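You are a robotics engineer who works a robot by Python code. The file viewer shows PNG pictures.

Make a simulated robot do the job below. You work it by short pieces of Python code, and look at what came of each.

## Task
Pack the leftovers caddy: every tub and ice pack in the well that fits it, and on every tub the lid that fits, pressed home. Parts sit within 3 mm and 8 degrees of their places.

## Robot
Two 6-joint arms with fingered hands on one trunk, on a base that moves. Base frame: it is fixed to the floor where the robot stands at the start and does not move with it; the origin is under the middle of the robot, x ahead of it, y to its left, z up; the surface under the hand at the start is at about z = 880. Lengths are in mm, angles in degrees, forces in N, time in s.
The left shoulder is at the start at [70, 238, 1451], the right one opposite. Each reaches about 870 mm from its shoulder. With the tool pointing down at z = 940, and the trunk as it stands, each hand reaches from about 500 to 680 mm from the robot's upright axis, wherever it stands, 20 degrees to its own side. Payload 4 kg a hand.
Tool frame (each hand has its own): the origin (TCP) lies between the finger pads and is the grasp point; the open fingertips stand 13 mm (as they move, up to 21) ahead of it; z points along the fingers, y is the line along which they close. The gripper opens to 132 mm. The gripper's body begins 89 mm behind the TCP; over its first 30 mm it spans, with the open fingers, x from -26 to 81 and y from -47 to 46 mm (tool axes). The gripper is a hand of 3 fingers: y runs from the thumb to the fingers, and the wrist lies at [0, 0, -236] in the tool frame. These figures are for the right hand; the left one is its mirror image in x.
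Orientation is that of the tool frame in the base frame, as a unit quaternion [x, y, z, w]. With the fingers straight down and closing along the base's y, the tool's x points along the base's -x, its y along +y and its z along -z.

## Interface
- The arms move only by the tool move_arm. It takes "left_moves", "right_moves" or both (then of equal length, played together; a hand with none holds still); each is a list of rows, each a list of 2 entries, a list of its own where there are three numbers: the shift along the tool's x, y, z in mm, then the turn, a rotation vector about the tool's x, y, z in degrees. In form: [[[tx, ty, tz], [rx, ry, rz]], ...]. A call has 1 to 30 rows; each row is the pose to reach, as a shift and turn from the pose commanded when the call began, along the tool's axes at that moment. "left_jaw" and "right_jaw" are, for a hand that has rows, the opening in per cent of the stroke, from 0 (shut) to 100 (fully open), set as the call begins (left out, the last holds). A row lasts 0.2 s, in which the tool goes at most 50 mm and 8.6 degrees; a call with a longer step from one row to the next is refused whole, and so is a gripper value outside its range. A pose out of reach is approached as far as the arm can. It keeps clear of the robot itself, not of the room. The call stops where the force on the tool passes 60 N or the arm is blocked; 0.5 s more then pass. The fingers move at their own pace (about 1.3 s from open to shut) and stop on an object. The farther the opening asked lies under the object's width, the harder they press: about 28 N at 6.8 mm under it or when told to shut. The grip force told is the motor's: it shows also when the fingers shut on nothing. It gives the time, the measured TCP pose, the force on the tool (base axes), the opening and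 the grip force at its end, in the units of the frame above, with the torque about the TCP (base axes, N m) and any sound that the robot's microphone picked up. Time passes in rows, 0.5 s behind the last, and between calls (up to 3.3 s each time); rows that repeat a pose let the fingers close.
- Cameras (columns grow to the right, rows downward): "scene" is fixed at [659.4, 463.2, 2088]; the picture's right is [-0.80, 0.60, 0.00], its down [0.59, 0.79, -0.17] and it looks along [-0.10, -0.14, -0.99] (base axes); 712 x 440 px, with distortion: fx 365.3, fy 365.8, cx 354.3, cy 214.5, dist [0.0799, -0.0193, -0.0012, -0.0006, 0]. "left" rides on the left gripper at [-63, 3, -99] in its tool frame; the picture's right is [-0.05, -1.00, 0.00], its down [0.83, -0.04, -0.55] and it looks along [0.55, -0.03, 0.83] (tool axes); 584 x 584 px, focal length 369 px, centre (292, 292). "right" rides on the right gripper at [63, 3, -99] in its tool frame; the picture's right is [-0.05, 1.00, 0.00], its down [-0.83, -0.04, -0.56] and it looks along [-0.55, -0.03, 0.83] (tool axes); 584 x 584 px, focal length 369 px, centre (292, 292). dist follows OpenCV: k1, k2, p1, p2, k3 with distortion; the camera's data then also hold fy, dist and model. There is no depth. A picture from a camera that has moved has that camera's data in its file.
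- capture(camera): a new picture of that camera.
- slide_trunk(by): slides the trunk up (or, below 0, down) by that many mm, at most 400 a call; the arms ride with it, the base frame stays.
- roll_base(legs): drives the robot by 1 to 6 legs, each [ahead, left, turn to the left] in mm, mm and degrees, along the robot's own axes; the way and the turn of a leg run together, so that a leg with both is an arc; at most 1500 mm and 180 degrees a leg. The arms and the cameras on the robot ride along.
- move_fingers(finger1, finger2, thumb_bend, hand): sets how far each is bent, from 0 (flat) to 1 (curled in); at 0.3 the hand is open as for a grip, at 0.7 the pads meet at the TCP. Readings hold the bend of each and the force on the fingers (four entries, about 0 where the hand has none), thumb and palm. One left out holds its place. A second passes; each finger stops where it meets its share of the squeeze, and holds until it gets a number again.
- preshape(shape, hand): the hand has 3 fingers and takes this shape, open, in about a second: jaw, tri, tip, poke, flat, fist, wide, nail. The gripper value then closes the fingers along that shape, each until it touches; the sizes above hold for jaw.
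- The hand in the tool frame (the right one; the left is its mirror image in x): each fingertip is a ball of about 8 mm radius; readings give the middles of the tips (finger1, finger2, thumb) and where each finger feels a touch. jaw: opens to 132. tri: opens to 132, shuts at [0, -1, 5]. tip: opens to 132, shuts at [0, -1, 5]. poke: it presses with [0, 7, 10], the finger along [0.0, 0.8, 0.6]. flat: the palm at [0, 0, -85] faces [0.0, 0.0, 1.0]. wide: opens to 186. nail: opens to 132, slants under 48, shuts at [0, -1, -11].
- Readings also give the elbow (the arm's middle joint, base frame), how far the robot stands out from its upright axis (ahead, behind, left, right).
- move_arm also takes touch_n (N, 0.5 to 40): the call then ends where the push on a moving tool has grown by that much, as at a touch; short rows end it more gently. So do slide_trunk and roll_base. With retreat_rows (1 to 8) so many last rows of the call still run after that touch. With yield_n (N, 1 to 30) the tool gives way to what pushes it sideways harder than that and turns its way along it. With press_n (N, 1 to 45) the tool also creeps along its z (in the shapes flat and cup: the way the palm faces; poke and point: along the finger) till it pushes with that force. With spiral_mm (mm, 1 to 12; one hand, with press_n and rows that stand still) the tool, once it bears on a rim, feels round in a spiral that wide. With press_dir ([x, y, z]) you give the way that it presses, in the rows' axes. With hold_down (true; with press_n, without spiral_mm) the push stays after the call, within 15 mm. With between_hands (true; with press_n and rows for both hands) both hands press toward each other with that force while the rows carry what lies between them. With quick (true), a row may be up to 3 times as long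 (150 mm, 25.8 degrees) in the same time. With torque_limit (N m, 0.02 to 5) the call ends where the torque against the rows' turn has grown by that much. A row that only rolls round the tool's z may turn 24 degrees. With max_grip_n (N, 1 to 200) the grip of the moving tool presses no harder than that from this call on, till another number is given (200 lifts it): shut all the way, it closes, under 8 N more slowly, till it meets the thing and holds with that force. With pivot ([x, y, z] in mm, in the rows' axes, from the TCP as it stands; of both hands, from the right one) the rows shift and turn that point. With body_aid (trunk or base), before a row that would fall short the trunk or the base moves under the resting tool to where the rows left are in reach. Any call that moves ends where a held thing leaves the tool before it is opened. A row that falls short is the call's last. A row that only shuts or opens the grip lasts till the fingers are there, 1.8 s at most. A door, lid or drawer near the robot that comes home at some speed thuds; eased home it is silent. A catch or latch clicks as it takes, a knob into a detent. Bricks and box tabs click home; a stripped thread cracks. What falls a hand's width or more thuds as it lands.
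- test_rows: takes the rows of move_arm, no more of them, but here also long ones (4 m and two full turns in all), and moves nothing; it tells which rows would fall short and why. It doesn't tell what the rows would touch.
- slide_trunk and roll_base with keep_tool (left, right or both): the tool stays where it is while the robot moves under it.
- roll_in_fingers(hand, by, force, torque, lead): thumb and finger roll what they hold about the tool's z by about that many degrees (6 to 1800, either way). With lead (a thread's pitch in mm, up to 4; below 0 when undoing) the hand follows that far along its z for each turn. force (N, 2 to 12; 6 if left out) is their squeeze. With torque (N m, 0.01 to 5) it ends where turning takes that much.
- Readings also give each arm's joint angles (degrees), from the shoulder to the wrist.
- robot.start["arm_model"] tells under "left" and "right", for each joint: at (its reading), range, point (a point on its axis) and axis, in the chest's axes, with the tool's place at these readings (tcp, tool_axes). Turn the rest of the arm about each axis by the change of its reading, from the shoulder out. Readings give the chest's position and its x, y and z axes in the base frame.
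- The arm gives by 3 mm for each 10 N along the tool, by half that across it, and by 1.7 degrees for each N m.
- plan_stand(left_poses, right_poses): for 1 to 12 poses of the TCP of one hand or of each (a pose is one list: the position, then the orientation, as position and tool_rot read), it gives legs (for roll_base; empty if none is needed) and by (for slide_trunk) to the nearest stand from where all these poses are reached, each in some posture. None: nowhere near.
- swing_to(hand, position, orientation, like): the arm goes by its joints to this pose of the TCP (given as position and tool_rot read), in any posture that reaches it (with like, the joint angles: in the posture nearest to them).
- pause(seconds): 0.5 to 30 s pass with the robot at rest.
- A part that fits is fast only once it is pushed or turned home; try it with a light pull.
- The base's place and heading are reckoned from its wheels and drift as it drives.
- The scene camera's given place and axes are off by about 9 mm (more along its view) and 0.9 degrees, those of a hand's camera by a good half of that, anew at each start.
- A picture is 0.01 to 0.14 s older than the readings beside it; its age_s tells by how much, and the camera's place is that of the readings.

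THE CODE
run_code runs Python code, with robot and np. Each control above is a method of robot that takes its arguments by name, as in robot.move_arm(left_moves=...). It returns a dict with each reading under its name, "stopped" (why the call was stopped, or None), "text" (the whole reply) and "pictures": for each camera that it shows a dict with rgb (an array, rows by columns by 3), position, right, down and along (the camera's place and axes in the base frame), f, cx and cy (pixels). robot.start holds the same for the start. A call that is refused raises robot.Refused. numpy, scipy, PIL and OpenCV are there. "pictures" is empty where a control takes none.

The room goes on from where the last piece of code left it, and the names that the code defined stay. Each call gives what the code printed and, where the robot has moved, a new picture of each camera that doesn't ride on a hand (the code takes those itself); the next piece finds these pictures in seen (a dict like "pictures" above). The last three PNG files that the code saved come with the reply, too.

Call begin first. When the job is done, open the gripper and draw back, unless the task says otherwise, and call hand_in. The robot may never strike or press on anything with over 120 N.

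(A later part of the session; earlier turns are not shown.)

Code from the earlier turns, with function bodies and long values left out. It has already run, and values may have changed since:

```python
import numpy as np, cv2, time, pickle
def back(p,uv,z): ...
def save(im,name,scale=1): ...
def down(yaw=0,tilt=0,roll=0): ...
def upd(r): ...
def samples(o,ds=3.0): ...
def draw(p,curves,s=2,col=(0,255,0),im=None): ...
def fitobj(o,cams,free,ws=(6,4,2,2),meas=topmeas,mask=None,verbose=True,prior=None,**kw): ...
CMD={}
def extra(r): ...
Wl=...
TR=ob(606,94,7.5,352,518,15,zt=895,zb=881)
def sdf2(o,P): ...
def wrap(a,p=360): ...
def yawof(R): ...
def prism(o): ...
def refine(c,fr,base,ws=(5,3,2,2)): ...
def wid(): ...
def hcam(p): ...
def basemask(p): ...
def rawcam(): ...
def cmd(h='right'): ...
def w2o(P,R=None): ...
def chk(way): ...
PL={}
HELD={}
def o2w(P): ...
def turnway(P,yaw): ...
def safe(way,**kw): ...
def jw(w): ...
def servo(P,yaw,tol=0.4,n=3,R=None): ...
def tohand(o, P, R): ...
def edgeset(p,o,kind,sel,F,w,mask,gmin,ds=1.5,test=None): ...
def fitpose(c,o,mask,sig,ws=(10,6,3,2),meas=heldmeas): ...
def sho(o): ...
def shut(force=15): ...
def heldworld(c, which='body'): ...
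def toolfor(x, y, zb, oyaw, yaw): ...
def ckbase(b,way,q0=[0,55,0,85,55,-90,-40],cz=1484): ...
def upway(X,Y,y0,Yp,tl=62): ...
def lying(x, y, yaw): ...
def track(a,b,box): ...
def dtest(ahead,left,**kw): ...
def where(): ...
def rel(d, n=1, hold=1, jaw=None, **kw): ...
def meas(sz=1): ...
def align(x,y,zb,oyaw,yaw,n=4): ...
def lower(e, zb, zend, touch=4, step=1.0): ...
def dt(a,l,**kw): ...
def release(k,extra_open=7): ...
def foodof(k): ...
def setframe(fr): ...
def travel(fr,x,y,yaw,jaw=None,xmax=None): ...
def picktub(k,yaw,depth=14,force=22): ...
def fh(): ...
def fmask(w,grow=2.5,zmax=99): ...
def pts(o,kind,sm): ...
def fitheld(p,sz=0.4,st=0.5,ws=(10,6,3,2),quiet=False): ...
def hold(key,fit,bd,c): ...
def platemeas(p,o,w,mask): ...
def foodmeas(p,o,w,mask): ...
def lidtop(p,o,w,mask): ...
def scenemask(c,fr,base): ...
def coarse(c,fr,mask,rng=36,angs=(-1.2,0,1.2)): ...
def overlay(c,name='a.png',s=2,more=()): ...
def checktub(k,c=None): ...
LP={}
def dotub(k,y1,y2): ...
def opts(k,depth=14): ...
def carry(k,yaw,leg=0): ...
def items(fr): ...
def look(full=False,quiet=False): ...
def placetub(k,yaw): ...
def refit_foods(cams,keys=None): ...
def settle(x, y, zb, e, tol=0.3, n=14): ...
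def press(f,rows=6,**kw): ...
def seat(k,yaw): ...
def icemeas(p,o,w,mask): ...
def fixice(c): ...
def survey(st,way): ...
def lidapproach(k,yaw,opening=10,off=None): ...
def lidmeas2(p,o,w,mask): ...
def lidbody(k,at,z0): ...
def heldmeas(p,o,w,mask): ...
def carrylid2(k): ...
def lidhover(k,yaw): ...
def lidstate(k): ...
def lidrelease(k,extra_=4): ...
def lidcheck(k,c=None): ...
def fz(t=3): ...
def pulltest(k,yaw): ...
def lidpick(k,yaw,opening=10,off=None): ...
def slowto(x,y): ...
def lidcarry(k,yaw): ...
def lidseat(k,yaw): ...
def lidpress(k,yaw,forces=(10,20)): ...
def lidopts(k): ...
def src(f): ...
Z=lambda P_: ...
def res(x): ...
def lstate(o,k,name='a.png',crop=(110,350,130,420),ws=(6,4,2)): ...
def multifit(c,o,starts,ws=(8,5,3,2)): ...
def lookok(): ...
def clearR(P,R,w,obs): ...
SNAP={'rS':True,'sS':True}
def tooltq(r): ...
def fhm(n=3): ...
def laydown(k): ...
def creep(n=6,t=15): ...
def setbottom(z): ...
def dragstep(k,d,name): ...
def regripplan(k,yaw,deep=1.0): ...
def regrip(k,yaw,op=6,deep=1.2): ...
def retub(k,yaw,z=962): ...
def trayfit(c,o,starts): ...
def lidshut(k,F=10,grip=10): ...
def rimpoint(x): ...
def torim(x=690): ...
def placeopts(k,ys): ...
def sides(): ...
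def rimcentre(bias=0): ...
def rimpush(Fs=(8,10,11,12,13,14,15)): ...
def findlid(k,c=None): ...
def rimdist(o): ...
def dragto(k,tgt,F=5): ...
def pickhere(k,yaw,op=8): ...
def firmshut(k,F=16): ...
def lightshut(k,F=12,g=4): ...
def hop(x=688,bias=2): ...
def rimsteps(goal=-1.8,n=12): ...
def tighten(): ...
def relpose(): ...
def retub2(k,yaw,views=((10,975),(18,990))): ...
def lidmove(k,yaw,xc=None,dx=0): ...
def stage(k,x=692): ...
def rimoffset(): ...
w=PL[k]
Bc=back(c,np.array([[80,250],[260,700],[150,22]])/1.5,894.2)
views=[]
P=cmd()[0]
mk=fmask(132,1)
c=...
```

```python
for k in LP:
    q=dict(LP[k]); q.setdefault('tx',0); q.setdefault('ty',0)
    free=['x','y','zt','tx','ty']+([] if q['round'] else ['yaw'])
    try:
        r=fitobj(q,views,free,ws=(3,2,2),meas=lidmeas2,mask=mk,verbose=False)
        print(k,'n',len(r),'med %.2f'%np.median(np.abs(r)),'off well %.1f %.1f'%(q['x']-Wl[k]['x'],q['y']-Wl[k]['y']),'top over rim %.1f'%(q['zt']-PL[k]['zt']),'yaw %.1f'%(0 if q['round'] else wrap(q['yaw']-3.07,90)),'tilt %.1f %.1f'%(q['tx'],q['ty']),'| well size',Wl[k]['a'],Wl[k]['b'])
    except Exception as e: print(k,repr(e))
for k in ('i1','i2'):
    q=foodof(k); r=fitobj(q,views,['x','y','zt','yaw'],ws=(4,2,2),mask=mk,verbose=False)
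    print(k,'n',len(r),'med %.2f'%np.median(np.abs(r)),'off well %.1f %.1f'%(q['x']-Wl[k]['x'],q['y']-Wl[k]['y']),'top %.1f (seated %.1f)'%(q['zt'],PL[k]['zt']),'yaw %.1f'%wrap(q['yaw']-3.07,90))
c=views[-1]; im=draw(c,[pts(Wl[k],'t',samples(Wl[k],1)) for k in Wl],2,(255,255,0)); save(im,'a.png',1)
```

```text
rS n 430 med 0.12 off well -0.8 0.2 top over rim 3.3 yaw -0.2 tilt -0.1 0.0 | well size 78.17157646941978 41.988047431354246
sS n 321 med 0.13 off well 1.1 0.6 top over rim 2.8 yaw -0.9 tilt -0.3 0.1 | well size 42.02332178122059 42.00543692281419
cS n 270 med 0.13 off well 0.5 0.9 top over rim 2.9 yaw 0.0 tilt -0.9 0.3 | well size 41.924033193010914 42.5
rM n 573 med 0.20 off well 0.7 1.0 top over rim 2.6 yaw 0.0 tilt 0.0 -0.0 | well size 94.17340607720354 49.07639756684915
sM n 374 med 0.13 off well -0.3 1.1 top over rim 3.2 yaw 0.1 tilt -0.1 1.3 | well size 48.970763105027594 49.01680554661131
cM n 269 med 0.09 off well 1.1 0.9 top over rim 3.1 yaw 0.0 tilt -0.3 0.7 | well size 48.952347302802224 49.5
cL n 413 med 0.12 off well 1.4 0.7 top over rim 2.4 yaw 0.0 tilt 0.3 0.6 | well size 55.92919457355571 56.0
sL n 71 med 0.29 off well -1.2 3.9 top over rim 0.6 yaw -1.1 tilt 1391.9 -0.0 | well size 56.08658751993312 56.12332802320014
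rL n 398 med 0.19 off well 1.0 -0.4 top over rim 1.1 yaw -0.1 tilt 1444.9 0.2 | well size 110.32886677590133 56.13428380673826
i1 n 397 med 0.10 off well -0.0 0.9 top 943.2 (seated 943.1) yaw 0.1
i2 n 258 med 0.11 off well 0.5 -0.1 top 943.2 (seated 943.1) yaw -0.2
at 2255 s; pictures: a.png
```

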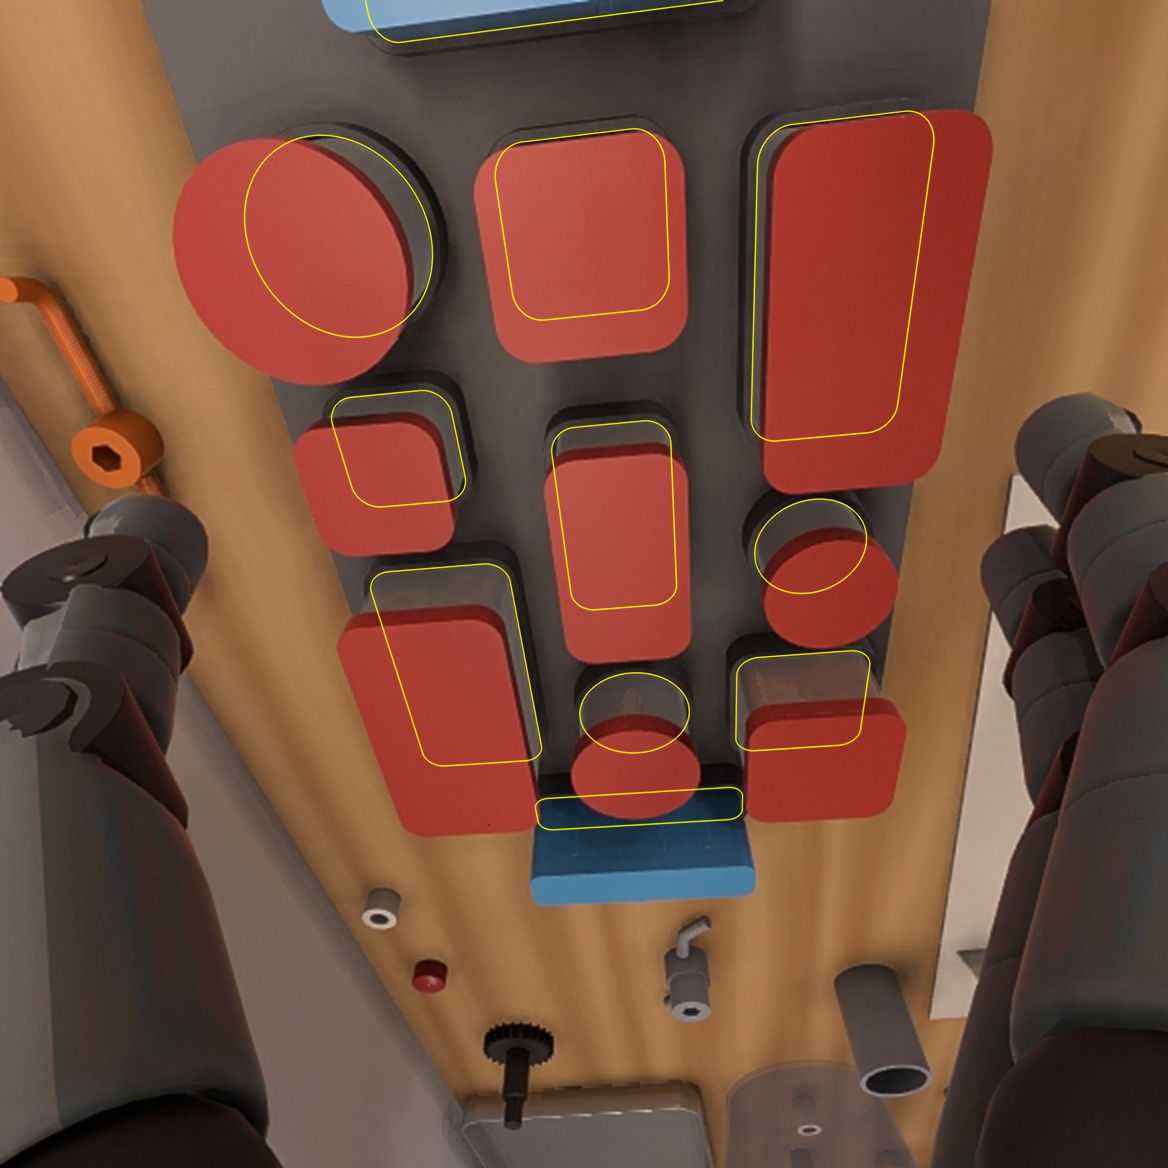

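```python
for k in ('sL','rL','sM'):
    q=dict(LP[k]); q.update(tx=0.7,ty=0.7)
    r=fitobj(q,views,['x','y','zt','tx','ty','yaw'],ws=(3,2,2),meas=lidmeas2,mask=mk,verbose=False)
    print(k,'n',len(r),'med %.2f'%np.median(np.abs(r)),'off well %.1f %.1f'%(q['x']-Wl[k]['x'],q['y']-Wl[k]['y']),'top over rim %.1f'%(q['zt']-PL[k]['zt']),'yaw %.1f'%wrap(q['yaw']-3.07,90),'tilt %.1f %.1f'%(q['tx'],q['ty']))
P=cmd()[0]; safe([(np.array([P[0],P[1],1112]),down(90))],quiet=True,hold=1,jaw=100)
for leg in ([-330,0,0],[-250,330,0]):
    r=upd(robot.roll_base(legs=[leg])); CMD.clear(); extra(r); print(r['stopped'],r['robot x, y, heading'],r['right_position'],r['right_grip_width'],r['left_grip_width'])
    if r['stopped']: break
sc=robot.capture(camera='scene')['pictures']['scene']['rgb']; s0=robot.start['pictures']['scene']['rgb']
save(np.vstack([s0,sc]),'a.png',1.7)
```

```text
sL n 349 med 0.16 off well -0.1 -0.0 top over rim 2.7 yaw -0.4 tilt -1390.7 0.7
rL n 533 med 0.21 off well 0.4 -0.7 top over rim 2.6 yaw -0.1 tilt 1.4 0.7
sM n 152 med 0.17 off well -1.9 30.6 top over rim 4.7 yaw 0.0 tilt 1320.9 0.7
None [121.1, -67.4, 73.3] [757.6, 172.9, 1109.5] 130.6 131.8
None [-259.9, -204.6, 72.7] [367.9, 29.5, 1114.7] 130.6 131.8
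at 2261 s; pictures: scene, a.png
```

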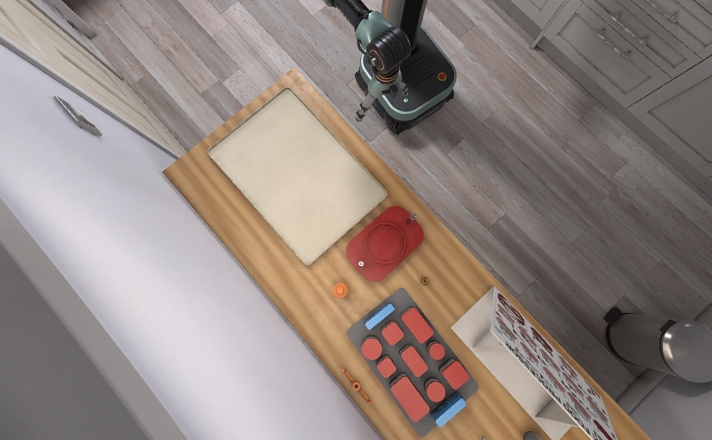

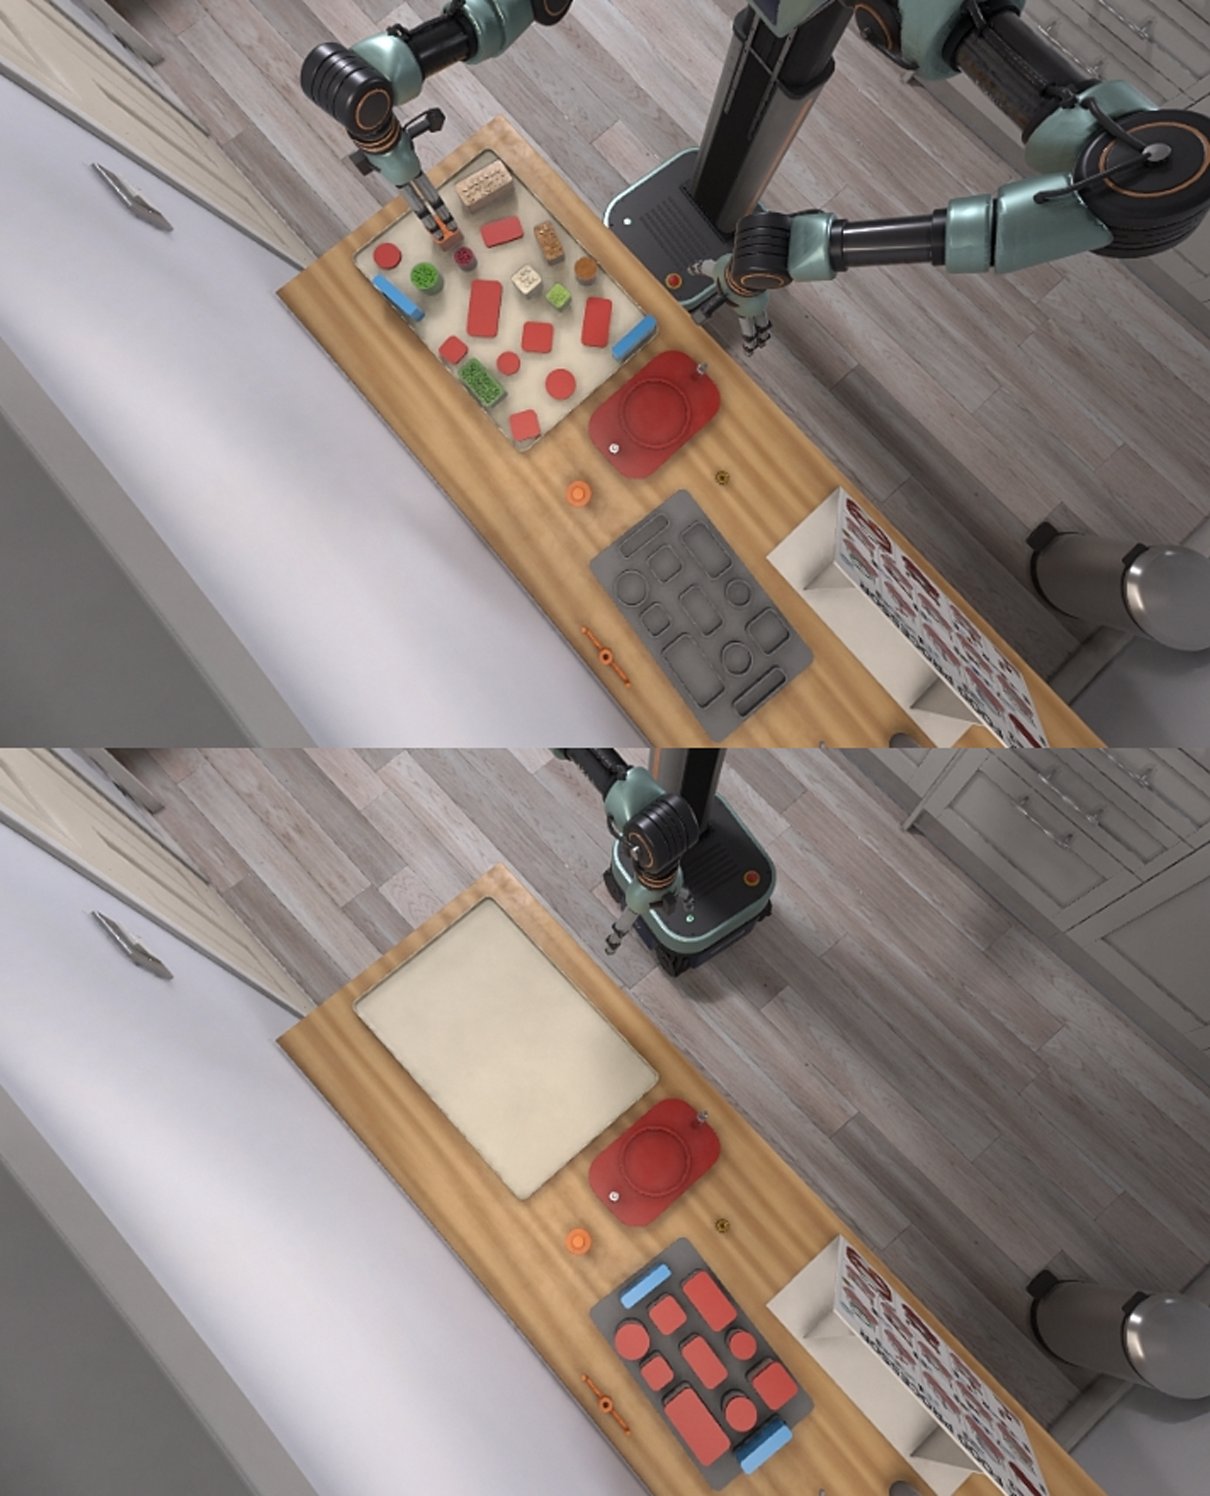

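```python
for k in LP:
    q=dict(LP[k]); t=(q['tx'],q['ty']); q.update(tx=0,ty=0)
    r=fitobj(q,views,['x','y','zt']+([] if q['round'] else ['yaw']),ws=(3,2,2),meas=lidmeas2,mask=mk,verbose=False)
    print(k,'n',len(r),'med %.2f'%np.median(np.abs(r)),'off well %.1f mm'%np.hypot(q['x']-Wl[k]['x'],q['y']-Wl[k]['y']),'top over rim %.1f'%(q['zt']-PL[k]['zt']),'yaw %.1f'%(0 if q['round'] else wrap(q['yaw']-3.07,90)),'close-up tilt %.1f'%np.hypot(*t),'snap',SNAP[k])
```

```text
rS n 430 med 0.12 off well 0.8 mm top over rim 3.3 yaw -0.2 close-up tilt 0.1 snap True
sS n 321 med 0.12 off well 1.3 mm top over rim 2.8 yaw -0.9 close-up tilt 0.4 snap True
cS n 270 med 0.13 off well 1.0 mm top over rim 2.9 yaw 0.0 close-up tilt 1.0 snap True
rM n 573 med 0.21 off well 1.2 mm top over rim 2.6 yaw 0.0 close-up tilt 0.0 snap True
sM n 373 med 0.13 off well 1.2 mm top over rim 3.2 yaw 0.1 close-up tilt 1.3 snap True
cM n 268 med 0.10 off well 1.4 mm top over rim 3.1 yaw 0.0 close-up tilt 0.8 snap True
cL n 412 med 0.12 off well 1.5 mm top over rim 2.4 yaw 0.0 close-up tilt 0.7 snap True
sL n 347 med 0.16 off well 0.1 mm top over rim 2.7 yaw -0.4 close-up tilt 0.0 snap True
rL n 538 med 0.22 off well 0.8 mm top over rim 2.6 yaw -0.1 close-up tilt 0.2 snap True
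at 2261 s; pictures: none, as the robot has not moved
```

Request:
hand_in()

```text
Handed in.
```

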